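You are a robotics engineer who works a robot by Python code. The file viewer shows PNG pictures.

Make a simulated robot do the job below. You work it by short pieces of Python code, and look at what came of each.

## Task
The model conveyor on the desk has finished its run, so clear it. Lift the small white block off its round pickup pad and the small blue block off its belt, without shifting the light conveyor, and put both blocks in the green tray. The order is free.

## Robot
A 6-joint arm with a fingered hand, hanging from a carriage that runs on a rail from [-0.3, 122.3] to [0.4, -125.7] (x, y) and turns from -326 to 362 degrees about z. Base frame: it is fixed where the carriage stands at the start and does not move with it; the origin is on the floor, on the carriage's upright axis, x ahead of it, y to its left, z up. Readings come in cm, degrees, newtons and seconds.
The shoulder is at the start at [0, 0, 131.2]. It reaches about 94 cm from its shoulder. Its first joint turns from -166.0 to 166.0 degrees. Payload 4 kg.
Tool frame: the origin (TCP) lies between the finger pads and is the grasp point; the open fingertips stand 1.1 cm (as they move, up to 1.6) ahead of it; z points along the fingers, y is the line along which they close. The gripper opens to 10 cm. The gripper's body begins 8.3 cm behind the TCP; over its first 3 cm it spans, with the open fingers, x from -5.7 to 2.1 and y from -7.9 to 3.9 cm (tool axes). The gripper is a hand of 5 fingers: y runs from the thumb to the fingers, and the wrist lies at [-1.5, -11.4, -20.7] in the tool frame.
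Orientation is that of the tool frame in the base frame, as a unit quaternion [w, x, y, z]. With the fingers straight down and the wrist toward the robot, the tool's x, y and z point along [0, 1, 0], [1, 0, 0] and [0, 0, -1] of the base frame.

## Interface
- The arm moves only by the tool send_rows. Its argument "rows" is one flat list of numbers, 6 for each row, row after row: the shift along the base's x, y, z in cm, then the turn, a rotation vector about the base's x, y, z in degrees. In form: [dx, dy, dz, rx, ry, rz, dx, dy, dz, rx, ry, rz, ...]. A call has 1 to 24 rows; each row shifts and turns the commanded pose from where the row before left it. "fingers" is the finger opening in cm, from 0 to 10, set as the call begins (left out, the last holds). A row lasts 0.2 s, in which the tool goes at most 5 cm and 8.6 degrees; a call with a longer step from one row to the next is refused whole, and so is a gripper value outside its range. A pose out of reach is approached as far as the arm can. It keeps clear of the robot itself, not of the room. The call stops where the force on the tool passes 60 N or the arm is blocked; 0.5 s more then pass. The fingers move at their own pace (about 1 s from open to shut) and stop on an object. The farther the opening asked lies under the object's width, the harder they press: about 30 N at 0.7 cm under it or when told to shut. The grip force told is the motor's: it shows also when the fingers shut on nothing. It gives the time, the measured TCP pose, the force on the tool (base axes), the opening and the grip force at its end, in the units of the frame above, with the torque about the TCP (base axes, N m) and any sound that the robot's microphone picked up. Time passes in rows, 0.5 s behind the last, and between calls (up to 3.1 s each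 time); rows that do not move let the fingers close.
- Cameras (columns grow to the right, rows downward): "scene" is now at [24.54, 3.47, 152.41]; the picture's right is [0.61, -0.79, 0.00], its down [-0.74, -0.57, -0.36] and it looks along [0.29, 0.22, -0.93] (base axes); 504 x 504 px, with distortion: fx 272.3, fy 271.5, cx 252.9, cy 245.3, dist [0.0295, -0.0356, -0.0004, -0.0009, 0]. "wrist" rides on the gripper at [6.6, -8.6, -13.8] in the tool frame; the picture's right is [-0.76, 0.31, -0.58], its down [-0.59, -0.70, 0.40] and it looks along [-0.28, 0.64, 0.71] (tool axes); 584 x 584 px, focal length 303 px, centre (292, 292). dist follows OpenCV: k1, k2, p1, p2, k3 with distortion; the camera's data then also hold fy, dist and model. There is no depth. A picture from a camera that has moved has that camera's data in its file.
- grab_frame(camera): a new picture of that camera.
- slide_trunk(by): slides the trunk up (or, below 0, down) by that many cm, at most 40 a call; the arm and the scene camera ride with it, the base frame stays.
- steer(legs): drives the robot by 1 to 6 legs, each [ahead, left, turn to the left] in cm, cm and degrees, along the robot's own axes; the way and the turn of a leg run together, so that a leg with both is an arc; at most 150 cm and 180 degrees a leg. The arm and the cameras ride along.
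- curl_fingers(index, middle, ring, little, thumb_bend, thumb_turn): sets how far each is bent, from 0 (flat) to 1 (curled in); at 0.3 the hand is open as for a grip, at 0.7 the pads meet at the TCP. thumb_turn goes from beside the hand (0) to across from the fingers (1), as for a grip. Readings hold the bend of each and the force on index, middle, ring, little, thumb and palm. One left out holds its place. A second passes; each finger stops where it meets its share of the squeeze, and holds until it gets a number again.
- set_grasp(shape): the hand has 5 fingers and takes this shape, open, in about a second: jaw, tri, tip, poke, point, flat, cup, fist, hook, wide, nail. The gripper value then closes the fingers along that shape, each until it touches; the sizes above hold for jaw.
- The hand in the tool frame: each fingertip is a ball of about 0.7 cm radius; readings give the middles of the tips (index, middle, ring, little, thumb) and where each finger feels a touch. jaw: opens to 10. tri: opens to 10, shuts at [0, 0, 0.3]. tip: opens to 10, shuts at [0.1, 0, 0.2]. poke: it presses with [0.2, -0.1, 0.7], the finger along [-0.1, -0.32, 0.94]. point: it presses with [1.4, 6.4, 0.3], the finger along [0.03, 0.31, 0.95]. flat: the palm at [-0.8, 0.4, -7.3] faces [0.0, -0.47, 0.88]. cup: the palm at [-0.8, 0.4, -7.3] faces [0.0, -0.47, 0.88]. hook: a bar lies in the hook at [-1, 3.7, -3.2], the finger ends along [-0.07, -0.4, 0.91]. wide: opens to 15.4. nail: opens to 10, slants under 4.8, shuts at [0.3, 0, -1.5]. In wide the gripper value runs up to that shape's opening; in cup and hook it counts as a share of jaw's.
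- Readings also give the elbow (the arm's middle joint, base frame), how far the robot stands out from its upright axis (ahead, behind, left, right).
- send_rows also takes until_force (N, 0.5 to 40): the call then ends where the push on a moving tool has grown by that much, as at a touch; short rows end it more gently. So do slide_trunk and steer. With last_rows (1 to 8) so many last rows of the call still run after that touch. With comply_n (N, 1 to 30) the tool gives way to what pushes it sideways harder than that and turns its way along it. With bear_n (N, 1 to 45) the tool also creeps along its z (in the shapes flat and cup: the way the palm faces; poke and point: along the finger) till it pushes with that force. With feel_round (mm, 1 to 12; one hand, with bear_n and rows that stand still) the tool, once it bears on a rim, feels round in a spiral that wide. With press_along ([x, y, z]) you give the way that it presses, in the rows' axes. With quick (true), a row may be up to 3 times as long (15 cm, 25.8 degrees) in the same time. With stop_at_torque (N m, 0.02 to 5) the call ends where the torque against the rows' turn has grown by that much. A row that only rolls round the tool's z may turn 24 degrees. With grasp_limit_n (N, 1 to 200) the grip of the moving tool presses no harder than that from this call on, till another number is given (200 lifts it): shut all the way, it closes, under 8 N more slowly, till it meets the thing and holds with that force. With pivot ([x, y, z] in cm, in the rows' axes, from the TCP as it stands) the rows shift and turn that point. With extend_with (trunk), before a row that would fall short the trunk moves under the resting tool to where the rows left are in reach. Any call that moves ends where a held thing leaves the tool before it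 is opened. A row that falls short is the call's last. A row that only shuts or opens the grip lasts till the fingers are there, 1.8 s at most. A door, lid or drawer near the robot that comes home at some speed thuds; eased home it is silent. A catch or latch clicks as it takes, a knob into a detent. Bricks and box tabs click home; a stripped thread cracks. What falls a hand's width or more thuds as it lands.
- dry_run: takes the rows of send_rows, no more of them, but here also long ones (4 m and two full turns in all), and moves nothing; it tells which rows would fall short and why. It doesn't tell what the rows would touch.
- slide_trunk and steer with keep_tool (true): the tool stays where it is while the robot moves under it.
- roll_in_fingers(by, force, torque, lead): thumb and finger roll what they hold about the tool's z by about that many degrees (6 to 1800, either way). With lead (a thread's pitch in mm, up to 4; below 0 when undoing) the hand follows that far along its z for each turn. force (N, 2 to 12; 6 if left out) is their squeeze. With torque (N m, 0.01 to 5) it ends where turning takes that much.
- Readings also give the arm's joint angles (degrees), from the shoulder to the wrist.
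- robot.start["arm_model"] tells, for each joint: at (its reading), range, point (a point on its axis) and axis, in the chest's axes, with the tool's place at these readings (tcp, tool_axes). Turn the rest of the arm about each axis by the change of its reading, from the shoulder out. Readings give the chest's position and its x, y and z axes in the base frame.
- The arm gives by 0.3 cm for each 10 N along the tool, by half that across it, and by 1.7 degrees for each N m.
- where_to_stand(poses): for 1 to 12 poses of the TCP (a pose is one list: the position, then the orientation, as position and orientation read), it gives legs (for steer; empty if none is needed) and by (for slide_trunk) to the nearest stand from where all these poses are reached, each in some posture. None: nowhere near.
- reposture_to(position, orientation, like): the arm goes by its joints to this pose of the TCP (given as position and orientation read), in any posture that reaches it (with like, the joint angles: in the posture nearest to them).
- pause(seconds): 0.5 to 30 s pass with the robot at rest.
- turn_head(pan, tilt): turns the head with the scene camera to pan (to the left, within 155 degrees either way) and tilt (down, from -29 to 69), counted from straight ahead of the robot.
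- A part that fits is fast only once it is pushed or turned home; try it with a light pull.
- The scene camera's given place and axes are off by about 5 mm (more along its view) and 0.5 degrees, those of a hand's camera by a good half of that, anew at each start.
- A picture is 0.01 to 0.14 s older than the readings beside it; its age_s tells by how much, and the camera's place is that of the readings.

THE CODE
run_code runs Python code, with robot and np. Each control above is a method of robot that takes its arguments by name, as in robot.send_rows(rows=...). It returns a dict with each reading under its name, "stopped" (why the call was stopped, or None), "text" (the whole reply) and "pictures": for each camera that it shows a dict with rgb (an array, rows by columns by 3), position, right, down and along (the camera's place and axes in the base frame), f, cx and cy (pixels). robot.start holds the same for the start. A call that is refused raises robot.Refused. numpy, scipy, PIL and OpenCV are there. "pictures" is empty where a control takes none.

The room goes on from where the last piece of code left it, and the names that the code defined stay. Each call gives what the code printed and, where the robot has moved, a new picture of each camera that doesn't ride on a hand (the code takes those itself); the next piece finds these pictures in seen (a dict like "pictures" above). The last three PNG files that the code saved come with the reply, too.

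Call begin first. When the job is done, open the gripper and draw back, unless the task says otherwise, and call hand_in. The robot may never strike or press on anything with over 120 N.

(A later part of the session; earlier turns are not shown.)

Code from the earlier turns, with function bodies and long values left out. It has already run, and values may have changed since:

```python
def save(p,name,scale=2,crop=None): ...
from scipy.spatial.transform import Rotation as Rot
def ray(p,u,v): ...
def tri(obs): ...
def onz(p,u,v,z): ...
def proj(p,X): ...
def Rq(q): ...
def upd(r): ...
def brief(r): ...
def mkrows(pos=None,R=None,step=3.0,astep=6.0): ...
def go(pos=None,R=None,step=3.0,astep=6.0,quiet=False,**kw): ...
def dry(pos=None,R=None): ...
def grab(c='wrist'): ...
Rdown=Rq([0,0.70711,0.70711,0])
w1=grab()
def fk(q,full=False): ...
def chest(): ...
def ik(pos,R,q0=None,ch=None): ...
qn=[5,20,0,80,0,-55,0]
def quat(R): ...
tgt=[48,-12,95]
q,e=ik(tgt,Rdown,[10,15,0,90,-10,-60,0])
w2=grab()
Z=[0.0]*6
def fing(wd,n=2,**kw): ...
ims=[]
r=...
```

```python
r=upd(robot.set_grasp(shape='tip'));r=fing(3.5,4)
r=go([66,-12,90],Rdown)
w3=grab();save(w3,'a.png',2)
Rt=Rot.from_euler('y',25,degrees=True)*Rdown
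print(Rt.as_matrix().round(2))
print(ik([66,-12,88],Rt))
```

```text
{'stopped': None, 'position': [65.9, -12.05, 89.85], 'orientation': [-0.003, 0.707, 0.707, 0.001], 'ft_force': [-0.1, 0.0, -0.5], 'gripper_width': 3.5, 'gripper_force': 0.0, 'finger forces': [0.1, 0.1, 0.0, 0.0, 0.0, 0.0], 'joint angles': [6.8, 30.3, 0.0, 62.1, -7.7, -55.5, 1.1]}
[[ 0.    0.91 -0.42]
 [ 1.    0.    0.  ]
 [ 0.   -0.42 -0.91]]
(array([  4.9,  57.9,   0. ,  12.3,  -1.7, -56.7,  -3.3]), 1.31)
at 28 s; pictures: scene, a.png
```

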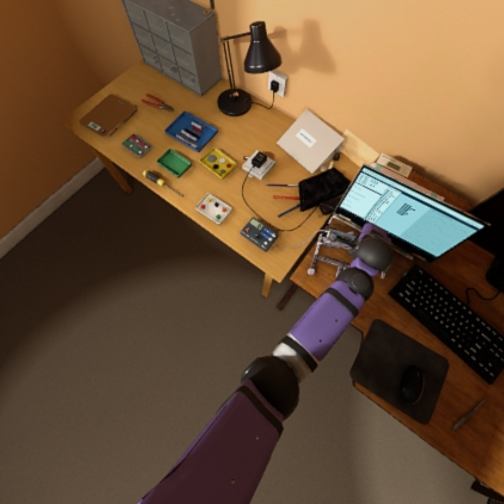

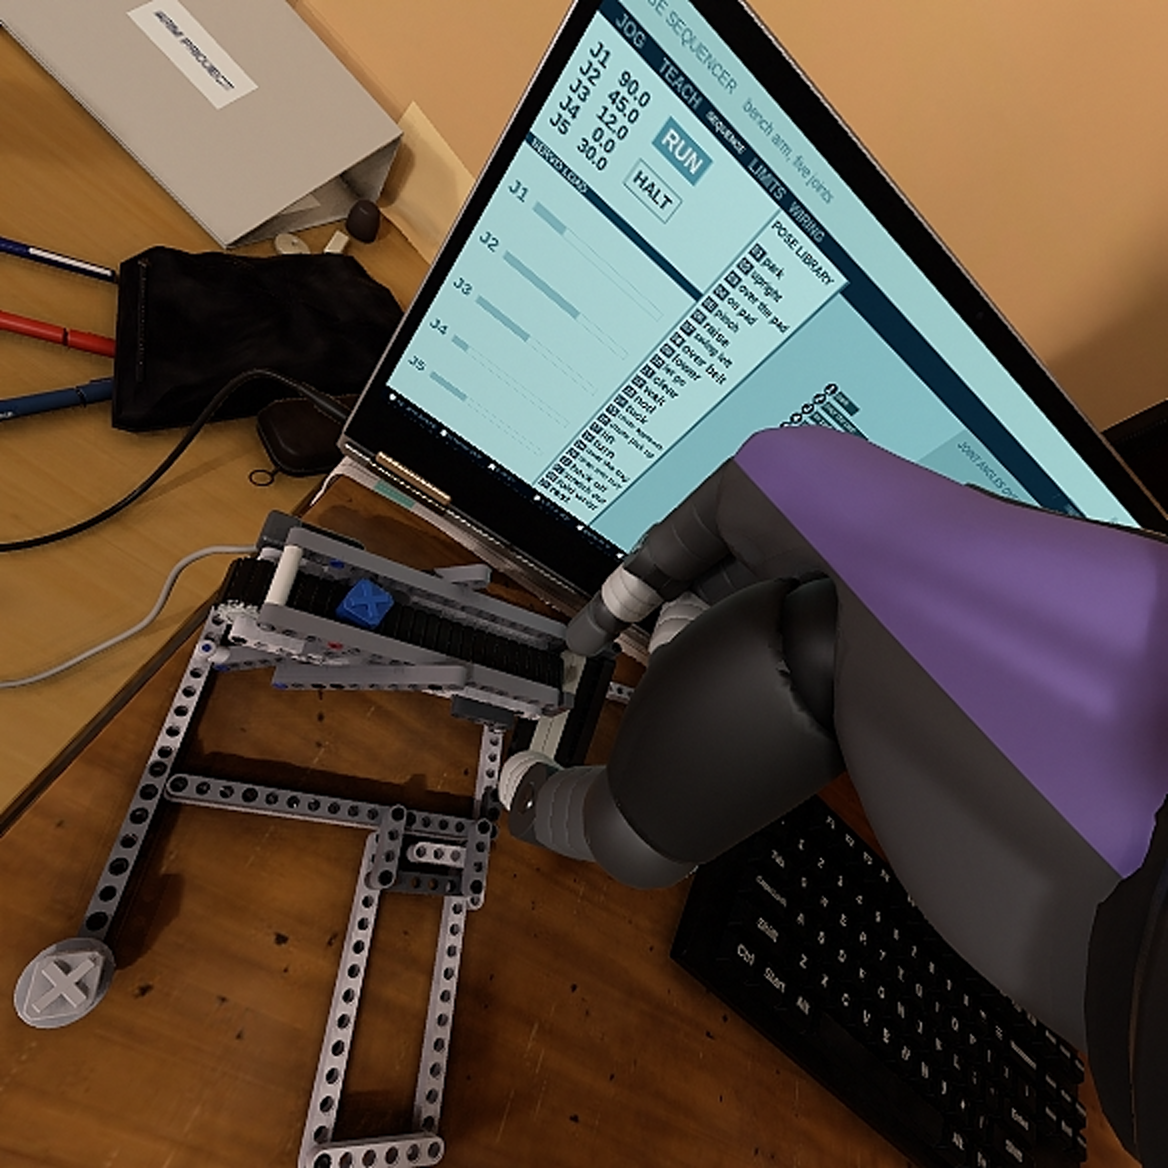

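```python
r=go([70,-8,87.5],Rdown,step=2)
w4=grab()
r=go([62,-4,87.5],Rdown,step=2)
w5=grab()
B=[69.42,-5.71,81.53];W=[55.69,-5.38,77.41]
def cropat(p,X,name,h=60,sc=9,gamma=0.7):
    u,v=proj(p,X);x0,y0=int(max(0,min(584-2*h,u-h))),int(max(0,min(584-2*h,v-h)))
    im=(255*(p['rgb']/255.)**gamma).astype(np.uint8)
    save(im,name,sc,(x0,y0,x0+2*h,y0+2*h));print(name,'origin',x0,y0,'scale',sc);return (p,x0,y0,sc)
def cp(c,u,v): return (c[0],c[1]+(u+.5)/c[3]-.5,c[2]+(v+.5)/c[3]-.5)
c3=cropat(w3,B,'a.png');c4=cropat(w4,B,'b.png');c5=cropat(w5,B,'c.png')
```

```text
{'stopped': None, 'position': [70.01, -8.16, 87.68], 'orientation': [0.001, 0.707, 0.707, 0.001], 'ft_force': [0.2, 0.0, 0.5], 'gripper_width': 3.5, 'gripper_force': 0.0, 'finger forces': [0.0, 0.1, 0.1, 0.1, 0.1, 0.0], 'joint angles': [1.5, 40.2, 0.0, 40.6, -1.2, -43.6, -0.4]}
{'stopped': None, 'position': [61.95, -3.77, 87.47], 'orientation': [0.002, 0.707, 0.707, 0.002], 'ft_force': [-0.5, 0.0, 0.5], 'gripper_width': 3.5, 'gripper_force': 0.0, 'finger forces': [0.1, 0.0, 0.0, 0.1, 0.1, 0.0], 'joint angles': [-4.1, 22.4, 0.0, 70.3, 4.4, -55.3, -0.4]}
a.png origin 120 237 scale 9
b.png origin 145 302 scale 9
c.png origin 232 250 scale 9
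at 30 s; pictures: scene, a.png, b.png, c.png
```

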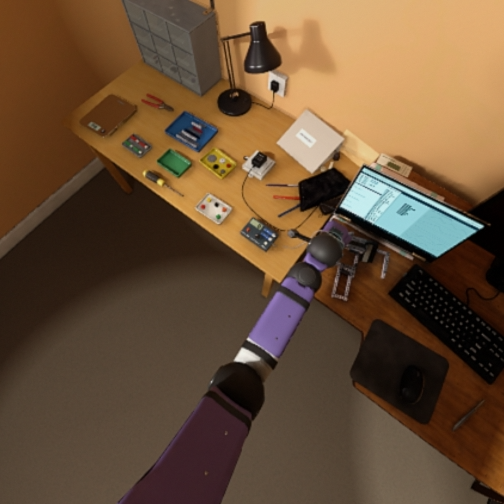

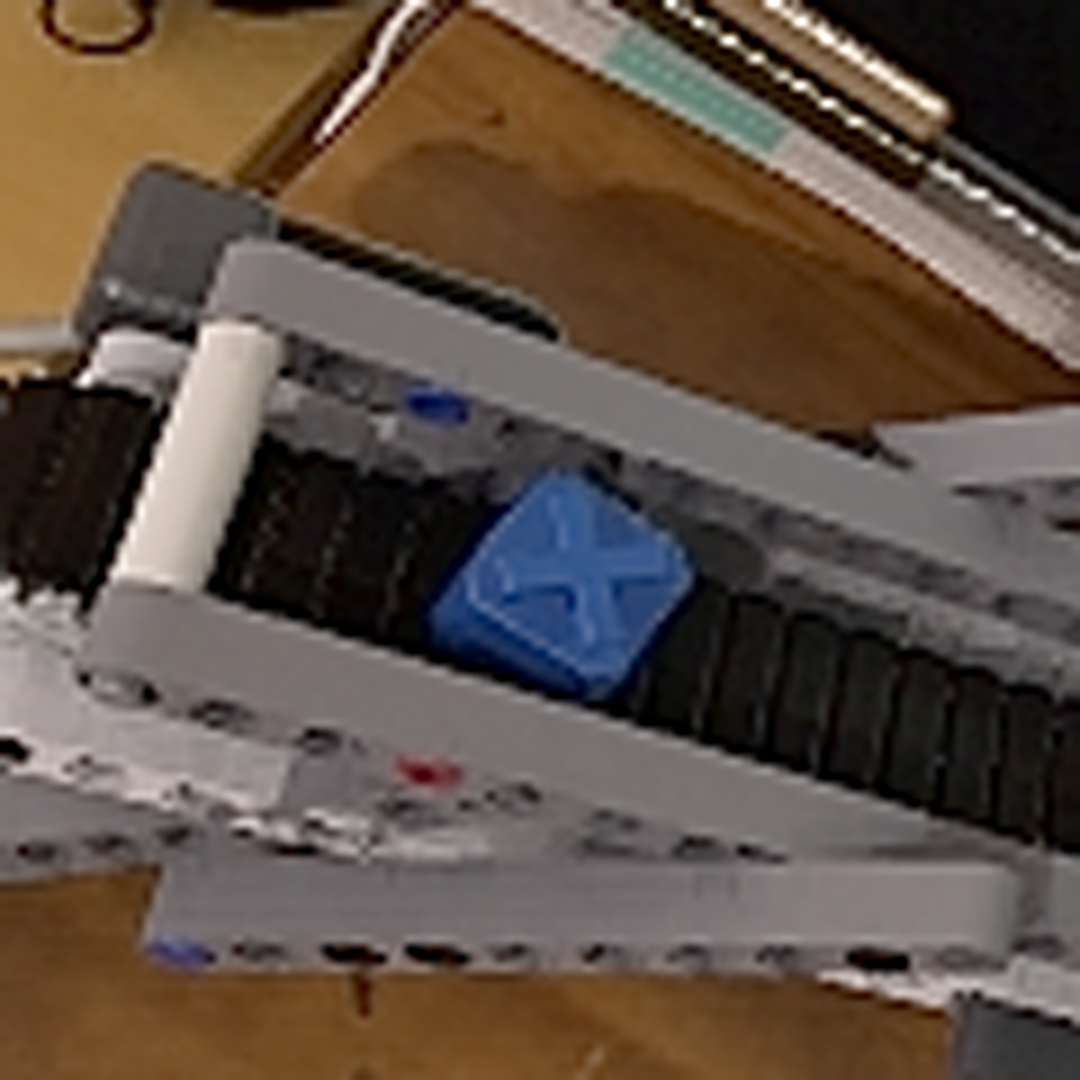

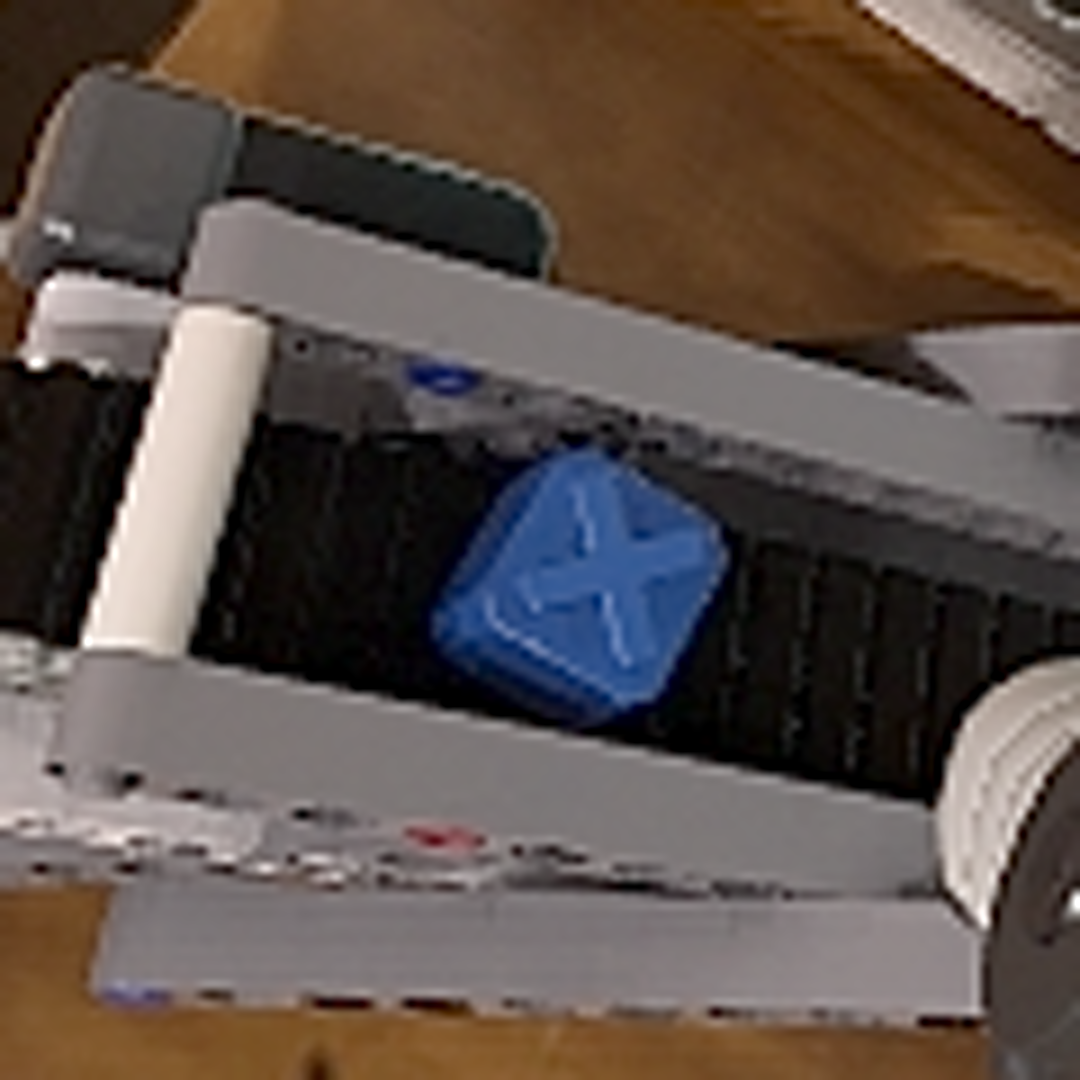

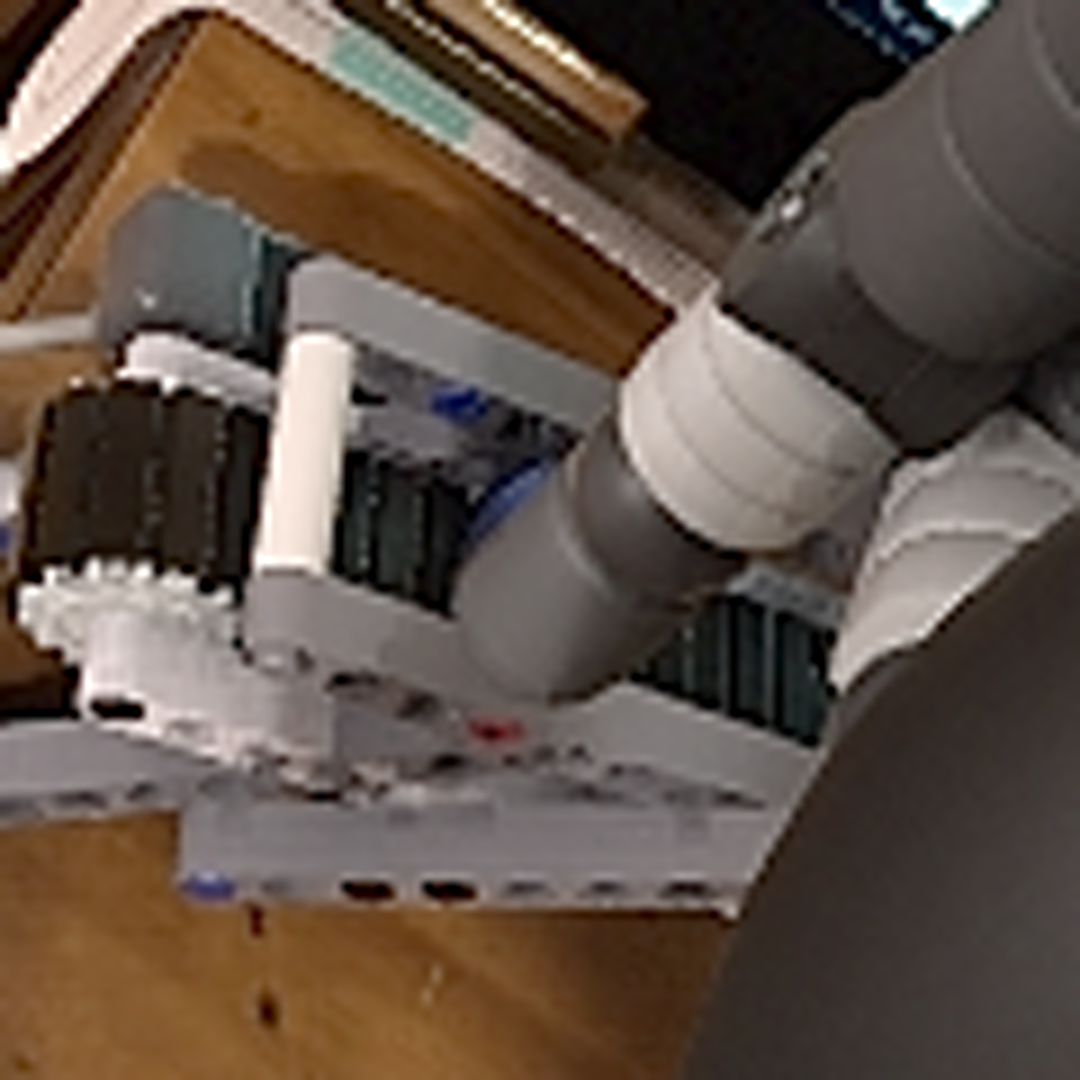

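```python
r=go([54,-9,86],Rdown,step=2)
w6=grab()
r=go([56,-9,89],Rdown,step=2,quiet=True)
r=go([66,-20,89],Rdown,step=2)
w7=grab()
c6=cropat(w6,B,'a.png');c7=cropat(w7,B,'b.png');save(w6,'c.png',2)
```

```text
{'stopped': None, 'position': [54.07, -8.76, 86.06], 'orientation': [-0.001, 0.707, 0.707, -0.001], 'ft_force': [-0.2, -0.1, -0.4], 'gripper_width': 3.5, 'gripper_force': 0.0, 'finger forces': [0.1, 0.0, 0.1, 0.0, 0.0, 0.1], 'joint angles': [3.7, 9.5, 0.0, 86.2, -4.2, -58.8, 0.8]}
{'stopped': None, 'position': [65.99, -20.21, 89.18], 'orientation': [0.001, 0.706, 0.708, 0.002], 'ft_force': [-1.4, 0.3, -0.7], 'gripper_width': 3.5, 'gripper_force': 0.0, 'finger forces': [0.1, 0.1, 0.1, 0.0, 0.0, 0.1], 'joint angles': [16.0, 33.9, 0.0, 54.4, -15.6, -51.2, -0.7]}
a.png origin 226 153 scale 9
b.png origin 19 164 scale 9
at 35 s; pictures: scene, a.png, b.png, c.png
```

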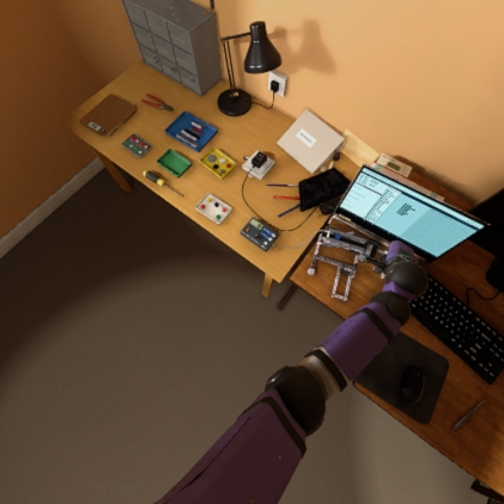

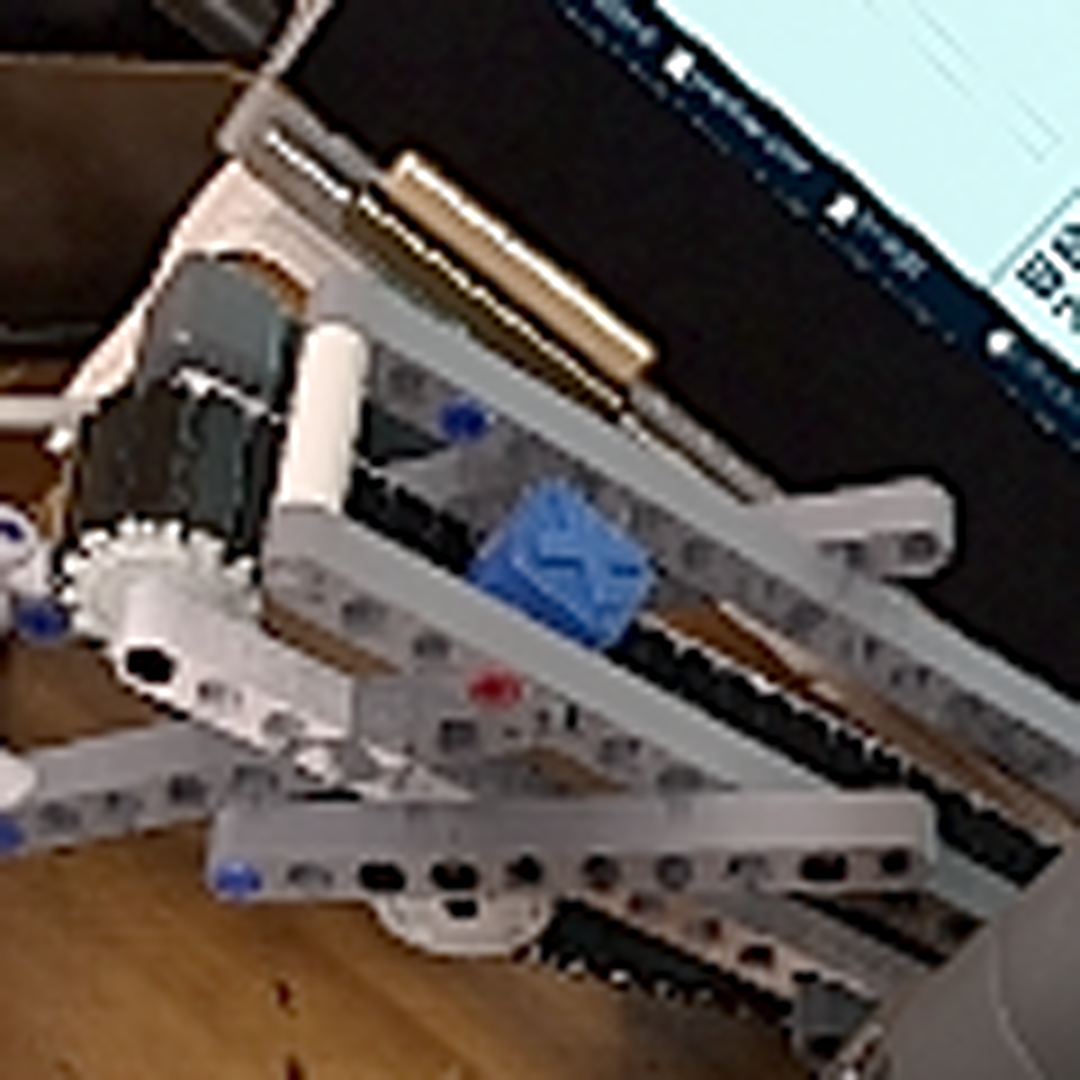

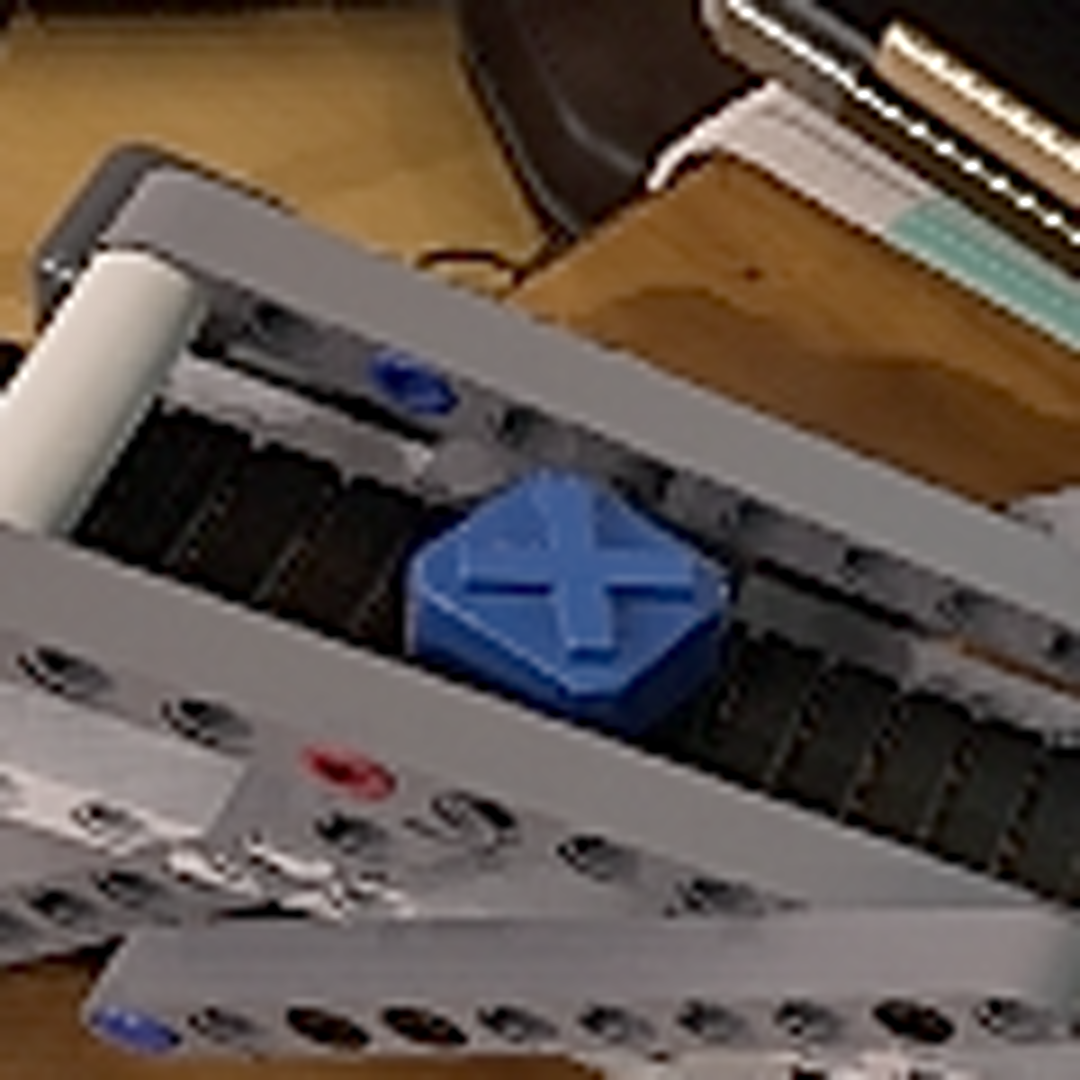

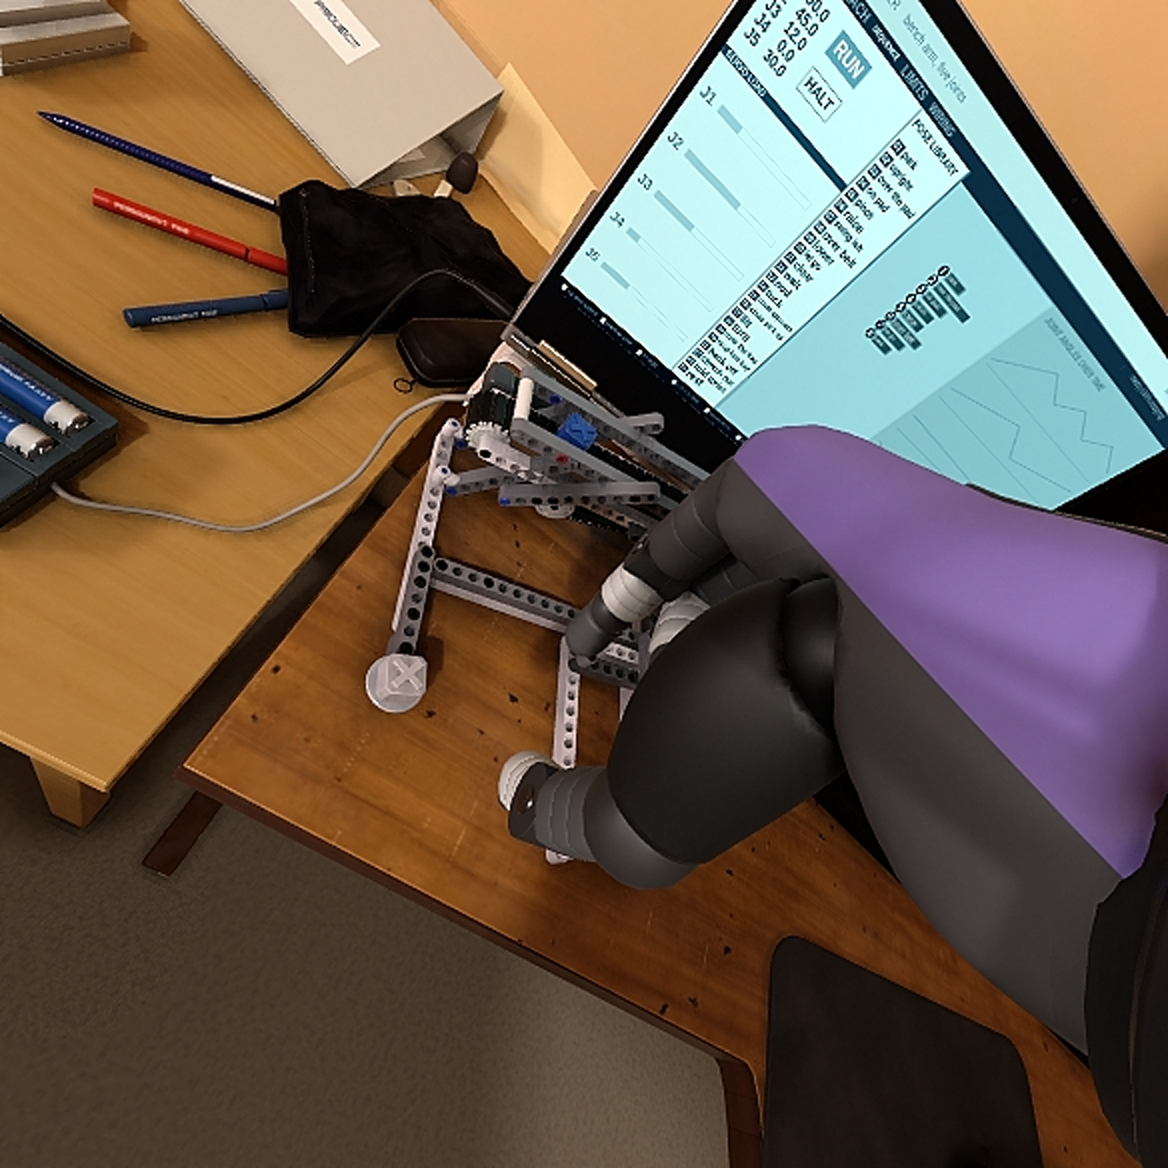

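```python
P={}
def T(name,*o):
    X,e=tri([cp(*a) for a in o]);P[name]=X;print(name,X,e)
T('bc',(c3,580,575),(c4,612,572),(c6,575,556),(c7,578,568))
T('b_far_left',(c3,558,474),(c4,584,452),(c6,553,482),(c7,555,474))
T('b_far_right',(c3,690,570),(c4,724,542),(c6,653,573),(c7,725,580))
T('b_near_right',(c3,598,682),(c4,645,700),(c6,603,630),(c7,597,695))
T('b_near_left',(c3,468,585),(c4,487,605),(c6,503,540),(c7,415,570))
T('red',(c3,428,772),(c4,443,836),(c5,496,732),(c6,495,689),(c7,348,772))
T('bluepin',(c3,437,405),(c4,442,378),(c5,460,403),(c6,463,420),(c7,412,382))
T('bluepin2',(c3,178,952),(c4,135,995),(c5,207,886),(c6,237,879),(c7,135,1028))
T('bar_far',(c3,243,325),(c4,222,310),(c5,322,337),(c6,338,327),(c7,148,255))
T('bar_near',(c3,160,587),(c4,135,652),(c5,293,570),(c6,310,508))
T('desk spot',(c3,497,118),(c5,249,117),(c7,752,272))
T('h_near2',(c3,222,712),(c5,352,683),(c6,363,610),(c7,62,672))
T('h_near3',(c3,322,741),(c4,325,815),(c5,420,706),(c6,430,645),(c7,205,720))
T('h_near6',(c3,612,825),(c6,622,748),(c7,598,857))
T('h_near7',(c3,705,847),(c6,680,780),(c7,722,895))
T('brace_hole',(c3,878,960),(c6,823,866),(c7,912,1020))
```

```text
bc [69.34 -6.03 81.76] [0.07, 0.14, 0.09, 0.03]
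b_far_left [69.96 -5.39 81.81] [0.03, 0.15, 0.08, 0.1]
b_far_right [69.97 -6.76 81.8 ] [0.07, 0.12, 0.02, 0.05]
b_near_right [68.63 -6.71 81.73] [0.09, 0.16, 0.13, 0.09]
b_near_left [68.64 -5.33 81.78] [0.05, 0.14, 0.15, 0.09]
red [67.24 -6.02 81.38] [0.05, 0.09, 0.08, 0.03, 0.11]
bluepin [69.98 -4.23 81.65] [0.07, 0.1, 0.09, 0.06, 0.08]
bluepin2 [66.17 -5.31 77.85] [0.05, 0.1, 0.1, 0.03, 0.11]
bar_far [69.48 -2.63 81.83] [0.08, 0.08, 0.07, 0.08, 0.06]
bar_near [67.27 -3.47 81.6 ] [0.09, 0.08, 0.07, 0.08]
desk spot [77.34 -2.29 75.13] [0.03, 0.08, 0.06]
h_near2 [66.65 -4.44 81.52] [0.04, 0.08, 0.06, 0.1]
h_near3 [66.96 -5.2  81.46] [0.06, 0.09, 0.07, 0.06, 0.11]
h_near6 [67.63 -7.49 81.48] [0.01, 0.07, 0.07]
h_near7 [67.95 -8.24 81.41] [0.0, 0.06, 0.06]
brace_hole [67.65 -9.91 82.03] [0.01, 0.06, 0.06]
at 35 s; pictures: none, as the robot has not moved
```

```python
r=go([56,-11,89],Rdown,step=2,quiet=True)
r=go([58,-11,83],Rdown,step=1.5)
w8=grab()
r=go([50,-8,82],Rdown,step=1.5)
w9=grab()
r=go([56,-5.5,82],Rdown,step=1.5)
w10=grab()
c8=cropat(w8,W,'a.png',40,13,1);c9=cropat(w9,W,'b.png',40,13,1);c10=cropat(w10,W,'c.png',40,13,1)
```

```text
{'stopped': None, 'position': [57.84, -11.15, 82.75], 'orientation': [0.002, 0.707, 0.707, -0.002], 'ft_force': [-0.2, 0.4, 0.7], 'gripper_width': 3.5, 'gripper_force': 0.1, 'finger forces': [0.0, 0.0, 0.0, 0.0, 0.0, 0.0], 'joint angles': [6.2, 16.4, 0.0, 71.0, -5.5, -50.6, -0.9]}
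{'stopped': None, 'position': [49.73, -8.0, 82.14], 'orientation': [-0.002, 0.707, 0.707, -0.002], 'ft_force': [-0.9, 0.9, 0.0], 'gripper_width': 3.5, 'gripper_force': 0.0, 'finger forces': [0.1, 0.0, 0.0, 0.1, 0.0, 0.0], 'joint angles': [2.3, 2.9, 0.0, 87.7, -2.4, -53.9, 0.1]}
{'stopped': None, 'position': [55.85, -5.19, 81.98], 'orientation': [-0.003, 0.707, 0.707, -0.002], 'ft_force': [-0.4, -0.9, -0.1], 'gripper_width': 3.5, 'gripper_force': 0.1, 'finger forces': [0.1, 0.0, 0.0, 0.0, 0.0, 0.0], 'joint angles': [-2.2, 13.1, 0.0, 74.6, 2.0, -51.1, 0.2]}
a.png origin 112 311 scale 13
b.png origin 213 243 scale 13
c.png origin 210 330 scale 13
at 41 s; pictures: scene, a.png, b.png, c.png
```

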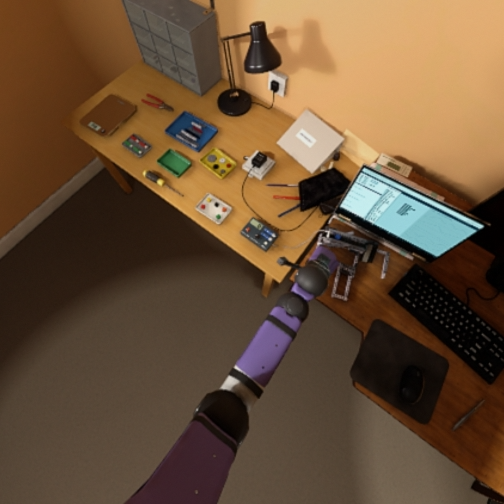

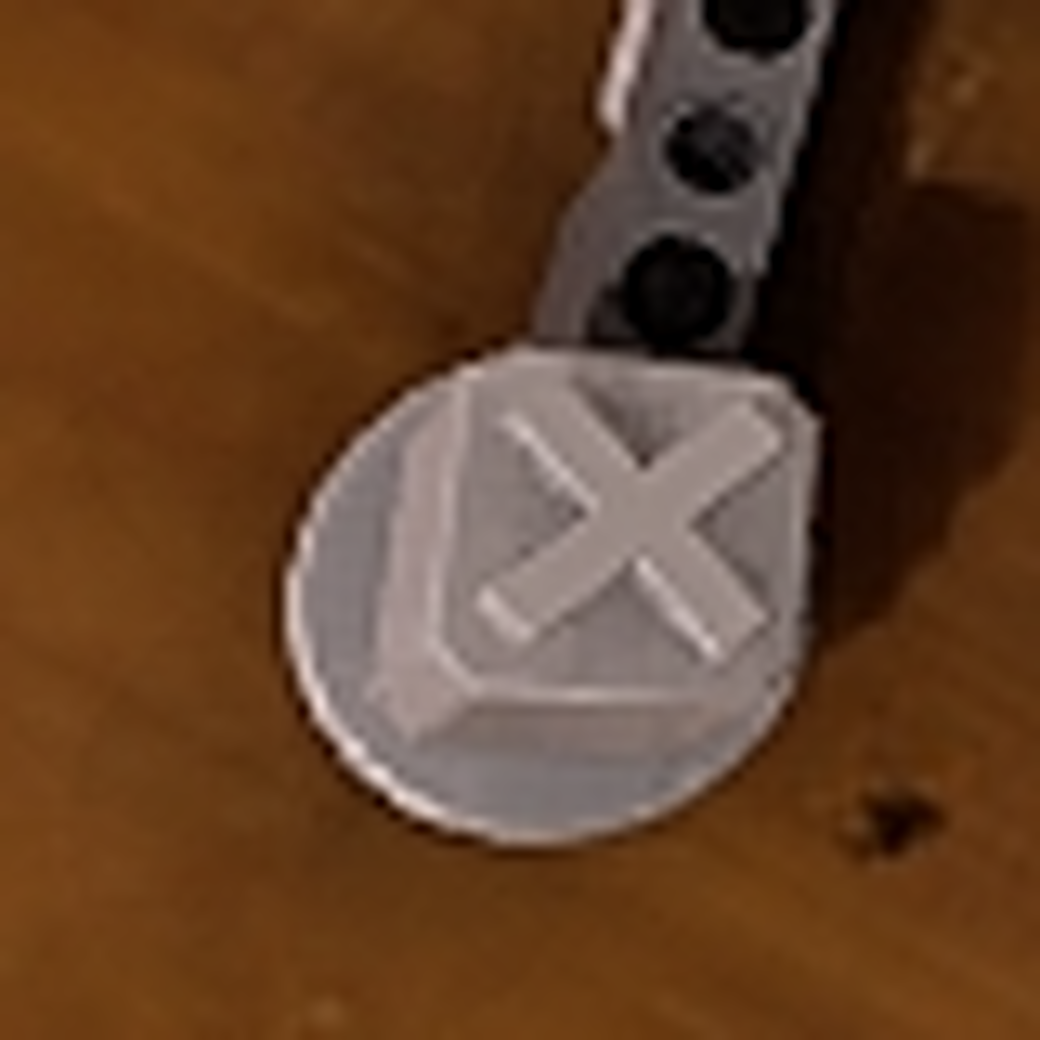

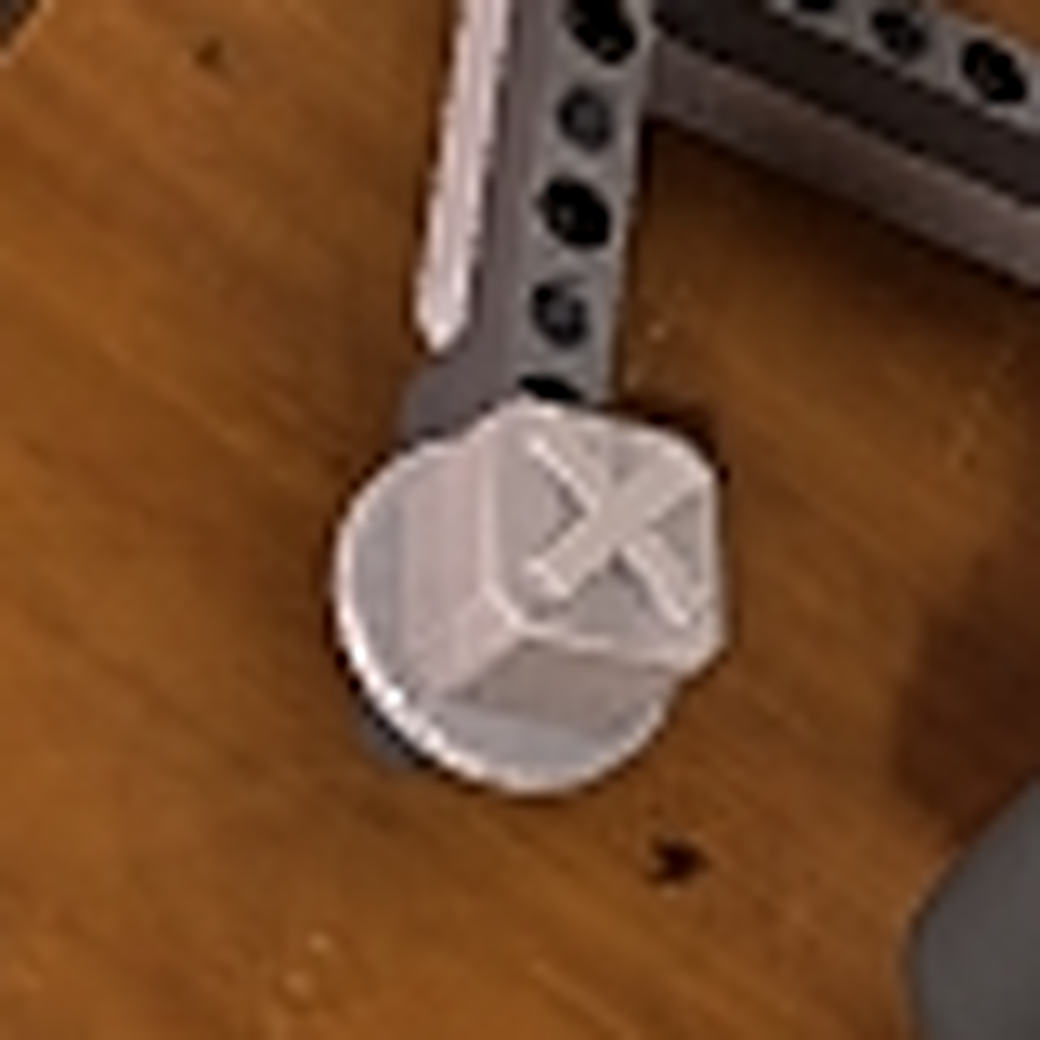

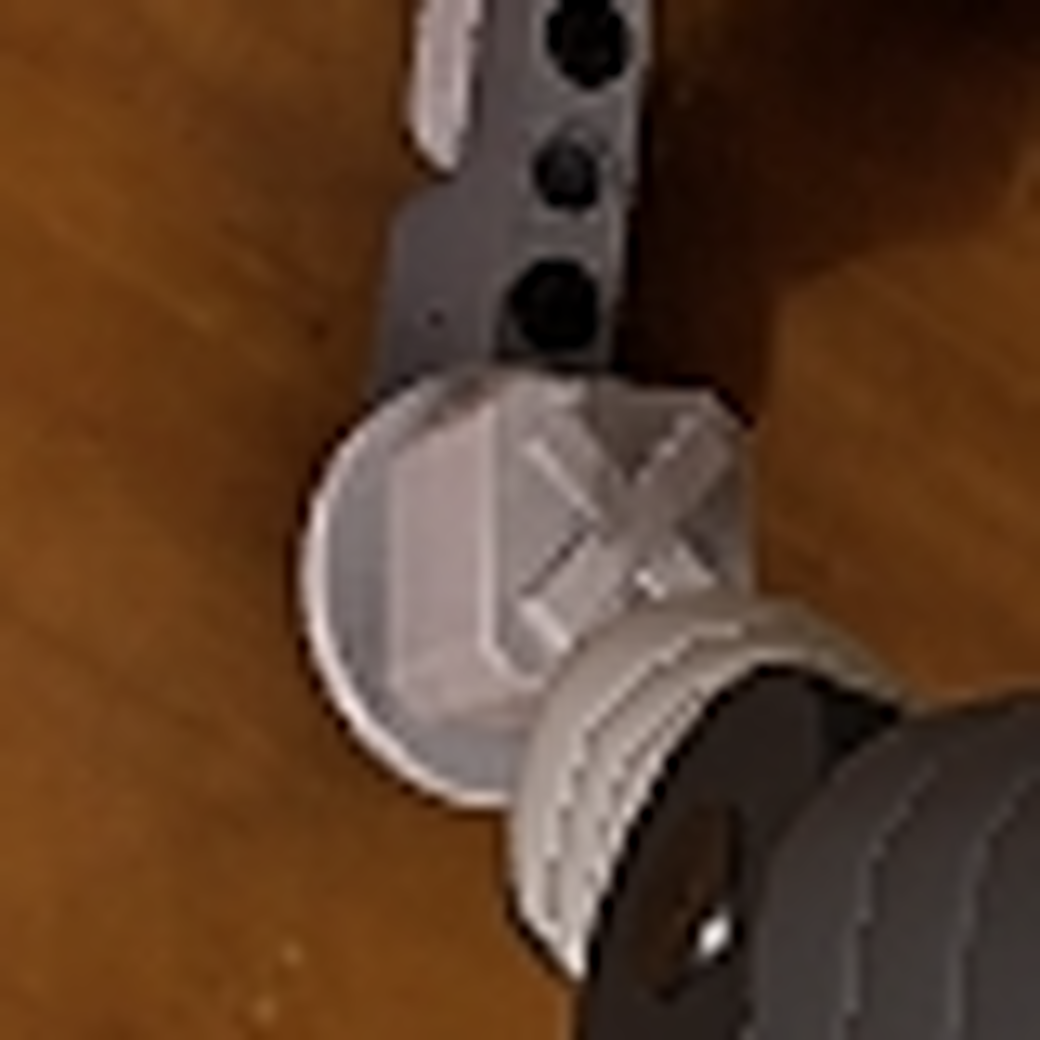

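```python
T('wc',(c8,640,515),(c9,617,522),(c10,632,517))
T('w_nl_top',(c8,455,672),(c9,508,612),(c10,503,668))
T('w_nl_bot',(c8,392,715),(c9,422,680),(c10,410,700))
T('w_fl_top',(c8,492,365),(c9,505,418),(c10,520,392))
T('w_fr_top',(c8,800,398),(c9,700,458),(c10,735,410))
T('w_nr_top',(c8,775,680),(c9,708,655))
T('hole2',(c8,712,150),(c9,560,312),(c10,567,175))
T('spot',(c8,893,822),(c9,676,862))
def Ry(yaw): return Rot.from_euler('z',yaw,degrees=True)*Rdown
for cy in (-8,5,15,25):
  for cz in (143,131,122):
    ch=(np.array([0,cy,cz]),np.eye(3))
    print(cy,cz,[ik(p,Ry(-71),[0,40,0,40,50,-50,0],ch) for p in ([69.3,-6,81.7],[69.3,-6,90])])
```

```text
wc [55.89 -5.73 77.78] [0.01, 0.01, 0.01]
w_nl_top [54.9  -5.46 77.7 ] [0.02, 0.02, 0.03]
w_nl_bot [54.89 -5.43 76.68] [0.03, 0.02, 0.03]
w_fl_top [56.13 -4.85 77.7 ] [0.05, 0.06, 0.07]
w_fr_top [56.76 -6.03 77.72] [0.02, 0.02, 0.03]
w_nr_top [55.64 -6.67 77.58] [0.0, 0.0]
hole2 [58.13 -5.06 76.39] [0.03, 0.01, 0.04]
spot [56.28 -7.96 74.77] [0.01, 0.01]
-8 143 [(array([-14.2,  53.2,   0. ,   7.5,  43.1, -38.4,  49.1]), 7.38), (array([-15.4,  60.5,   0. ,   4.8,  50.7, -42.9,  42.3]), 4.49)]
-8 131 [(array([-15.9,  64. ,   0. ,   3.4,  54.2, -44.7,  39. ]), 3.49), (array([-16.7,  71.4,   0. ,   2. ,  63.2, -48.5,  29.4]), 1.92)]
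-8 122 [(array([-16.8,  72. ,   0. ,   2. ,  64. , -48.8,  28.5]), 1.83), (array([-17.4,  79. ,   0. ,   2. ,  73.8, -51.5,  17.1]), 1.21)]
5 143 [(array([ -2.5,  52.3,   0. ,   8.8,  39. , -34.7,  41.6]), 6.34), (array([ -3.8,  59.5,   0. ,   6.6,  46.1, -39.9,  35.4]), 3.25)]
5 131 [(array([ -4.3,  63. ,   0. ,   5.3,  49.5, -42.1,  32.2]), 2.18), (array([ -5.2,  71.4,   0. ,   2. ,  57.1, -46.2,  24.4]), 0.45)]
5 122 [(array([ -5.2,  72. ,   0. ,   2. ,  57.8, -46.5,  23.6]), 0.34), (array([ -6.1,  74.5,   0. ,  12.7,  73.6, -52.3,   4.3]), 0.0)]
15 143 [(array([  6.9,  52.1,   0. ,   9.9,  34.2, -31.8,  36.3]), 6.77), (array([  5.7,  59.1,   0. ,   8.1,  40.5, -37.6,  30.8]), 3.53)]
15 131 [(array([  5.2,  62.5,   0. ,   7.1,  43.5, -40. ,  27.9]), 2.39), (array([  4.2,  70.6,   0. ,   4.2,  50.7, -44.8,  20.7]), 0.52)]
15 122 [(array([  4.2,  71.3,   0. ,   3.9,  51.3, -45.2,  20.1]), 0.4), (array([  3.1,  73.5,   0. ,  15.3,  66.4, -52.5,   1.8]), 0.0)]
25 143 [(array([ 16.2,  52.4,   0. ,  10.8,  28.6, -29.1,  31.4]), 8.35), (array([ 15.1,  58.9,   0. ,   9.6,  33.6, -35.1,  26.9]), 4.98)]
25 131 [(array([ 14.6,  62.1,   0. ,   8.8,  36.2, -37.8,  24.5]), 3.77), (array([ 13.7,  69.8,   0. ,   6.6,  42.4, -43.3,  18.2]), 1.74)]
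25 122 [(array([ 13.6,  70.5,   0. ,   6.4,  43. , -43.7,  17.7]), 1.61), (array([ 12.9,  78.7,   0. ,   3.5,  49.2, -48.1,  10.9]), 0.6)]
at 41 s; pictures: none, as the robot has not moved
```

```python
def Ryt(yaw,tilt=0):  # tilt about the pinch axis: >0 leans the wrist toward tool -x
    return Ry(yaw)*Rot.from_euler('y',tilt,degrees=True)
print(Ryt(-71,10).as_matrix().round(2))
for p,R in (([56,-7,87],Ry(27)),([55.9,-5.7,78],Ry(27)),([56,-5,88],Ry(-30)),([55.9,-5.7,78],Ry(-63)),([55.9,-5.7,78],Ryt(-63,10)),([55,-5,88],Ryt(-63,10)),([66,-6,89],Ryt(-71,12)),([69.3,-6,81.7],Ryt(-71,12))):
    print(p,ik(p,R,[0,30,0,60,0,-50,0]),ik(p,R,[0,30,0,60,30,-50,0],(np.array([0,10,135]),np.eye(3))))
```

```text
[[ 0.93  0.33  0.16]
 [ 0.32 -0.95  0.06]
 [ 0.17  0.   -0.98]]
[56, -7, 87] (array([ 13.2,  19. ,   0. ,  74.8, -43.7, -55.9,   4.4]), 0.0) (array([ 35.2,  35. ,   0. ,  64.9, -75.3, -56.6,  16. ]), 0.0)
[55.9, -5.7, 78] (array([  9.6,  20.1,   0. ,  56.6, -28.7, -41.7, -10.6]), 0.0) (array([ 32.7,  30.3,   0. ,  54.9, -54.7, -50.4,  -6.4]), 0.0)
[56, -5, 88] (array([-17.4,  19.1,   0. ,  76.7,  53.9, -56.7,  -7.8]), 0.0) (array([  6.2,  20.4,   0. ,  90.2,  45.9, -70.3, -24.8]), 0.0)
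[55.9, -5.7, 78] (array([-20.6,  40.3,   0. ,  18.4,  51.7, -40.4,  42.6]), 0.0) (array([ -0.7,  27.9,   0. ,  59. ,  60.2, -51.6,   4.4]), 0.0)
[55.9, -5.7, 78] (array([-20.1,  26.9,   0. ,  43.1,  51.2, -41.9,  41.9]), 0.0) (array([  2.5,  20.1,   0. ,  70.7,  48.3, -52.4,  15.4]), 0.0)
[55, -5, 88] (array([-23.1,  24.7,   0. ,  67. ,  75.1, -52.3,  13.8]), 0.0) (array([ -0.6,  24.5,   0. ,  84.9,  77.3, -60.7, -15.3]), 0.0)
[66, -6, 89] (array([-17.4,  50.2,   0. ,  20.2,  53.9, -42.4,  45.2]), 0.0) (array([  0.3,  42.6,   0. ,  52.3,  60.8, -54. ,  12.6]), 0.0)
[69.3, -6, 81.7] (array([-14. ,  50.6,   0. ,   9.1,  39.4, -32.1,  58. ]), 4.7) (array([  2.3,  56.8,   0. ,   9.2,  36.9, -34. ,  42.8]), 0.24)
at 41 s; pictures: none, as the robot has not moved
```

```python
views=[w1,w2,w3,w4,w5,w6,w7,w8,w9,w10]
def snap():
    upd(robot.pause(seconds=0.5));p=grab();views.append(p);return p
go([56,-6,87],Rdown,step=2,quiet=True)
go([56,-9,87],Ry(27),step=2);w11=snap()
go([62,-12,88],Ry(27),step=2);w12=snap()
go([56,-9,87],Ry(0),step=2,quiet=True)
go([54,-8,86],Ry(-30),step=2);w13=snap()
go([54,-5,86],Ryt(-55,10),step=2);w14=snap()
save(w11,'a.png',1.5);save(w13,'b.png',1.5);save(w14,'c.png',1.5)
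```

```text
{'stopped': None, 'position': [56.07, -8.63, 87.23], 'orientation': [0.0, 0.521, 0.854, 0.001], 'ft_force': [-0.5, 0.0, -0.8], 'gripper_width': 3.5, 'gripper_force': 0.1, 'finger forces': [0.0, 0.0, 0.1, 0.1, 0.1, 0.0], 'joint angles': [15.6, 20.1, 0.0, 73.6, -46.5, -55.6, 4.6]}
{'stopped': None, 'position': [62.06, -11.93, 87.86], 'orientation': [-0.004, 0.522, 0.853, 0.001], 'ft_force': [0.0, -0.9, -0.4], 'gripper_width': 3.5, 'gripper_force': 0.0, 'finger forces': [0.0, 0.1, 0.0, 0.0, 0.0, 0.0], 'joint angles': [16.8, 32.0, 0.0, 55.4, -41.9, -51.2, -2.5]}
{'stopped': None, 'position': [53.75, -8.04, 86.11], 'orientation': [-0.004, 0.866, 0.5, -0.002], 'ft_force': [-0.5, -0.1, 0.7], 'gripper_width': 3.5, 'gripper_force': 0.0, 'finger forces': [0.0, 0.0, 0.1, 0.0, 0.1, 0.0], 'joint angles': [-13.7, 14.2, 0.0, 80.5, 48.5, -56.6, -5.8]}
{'stopped': None, 'position': [53.99, -5.11, 85.87], 'orientation': [-0.025, 0.95, 0.299, 0.082], 'ft_force': [-1.1, 0.3, 0.1], 'gripper_width': 3.5, 'gripper_force': 0.0, 'finger forces': [0.0, 0.0, 0.0, 0.0, 0.0, 0.0], 'joint angles': [-21.7, 18.8, 0.0, 72.3, 65.3, -52.1, 14.5]}
at 51 s; pictures: scene, a.png, b.png, c.png
```

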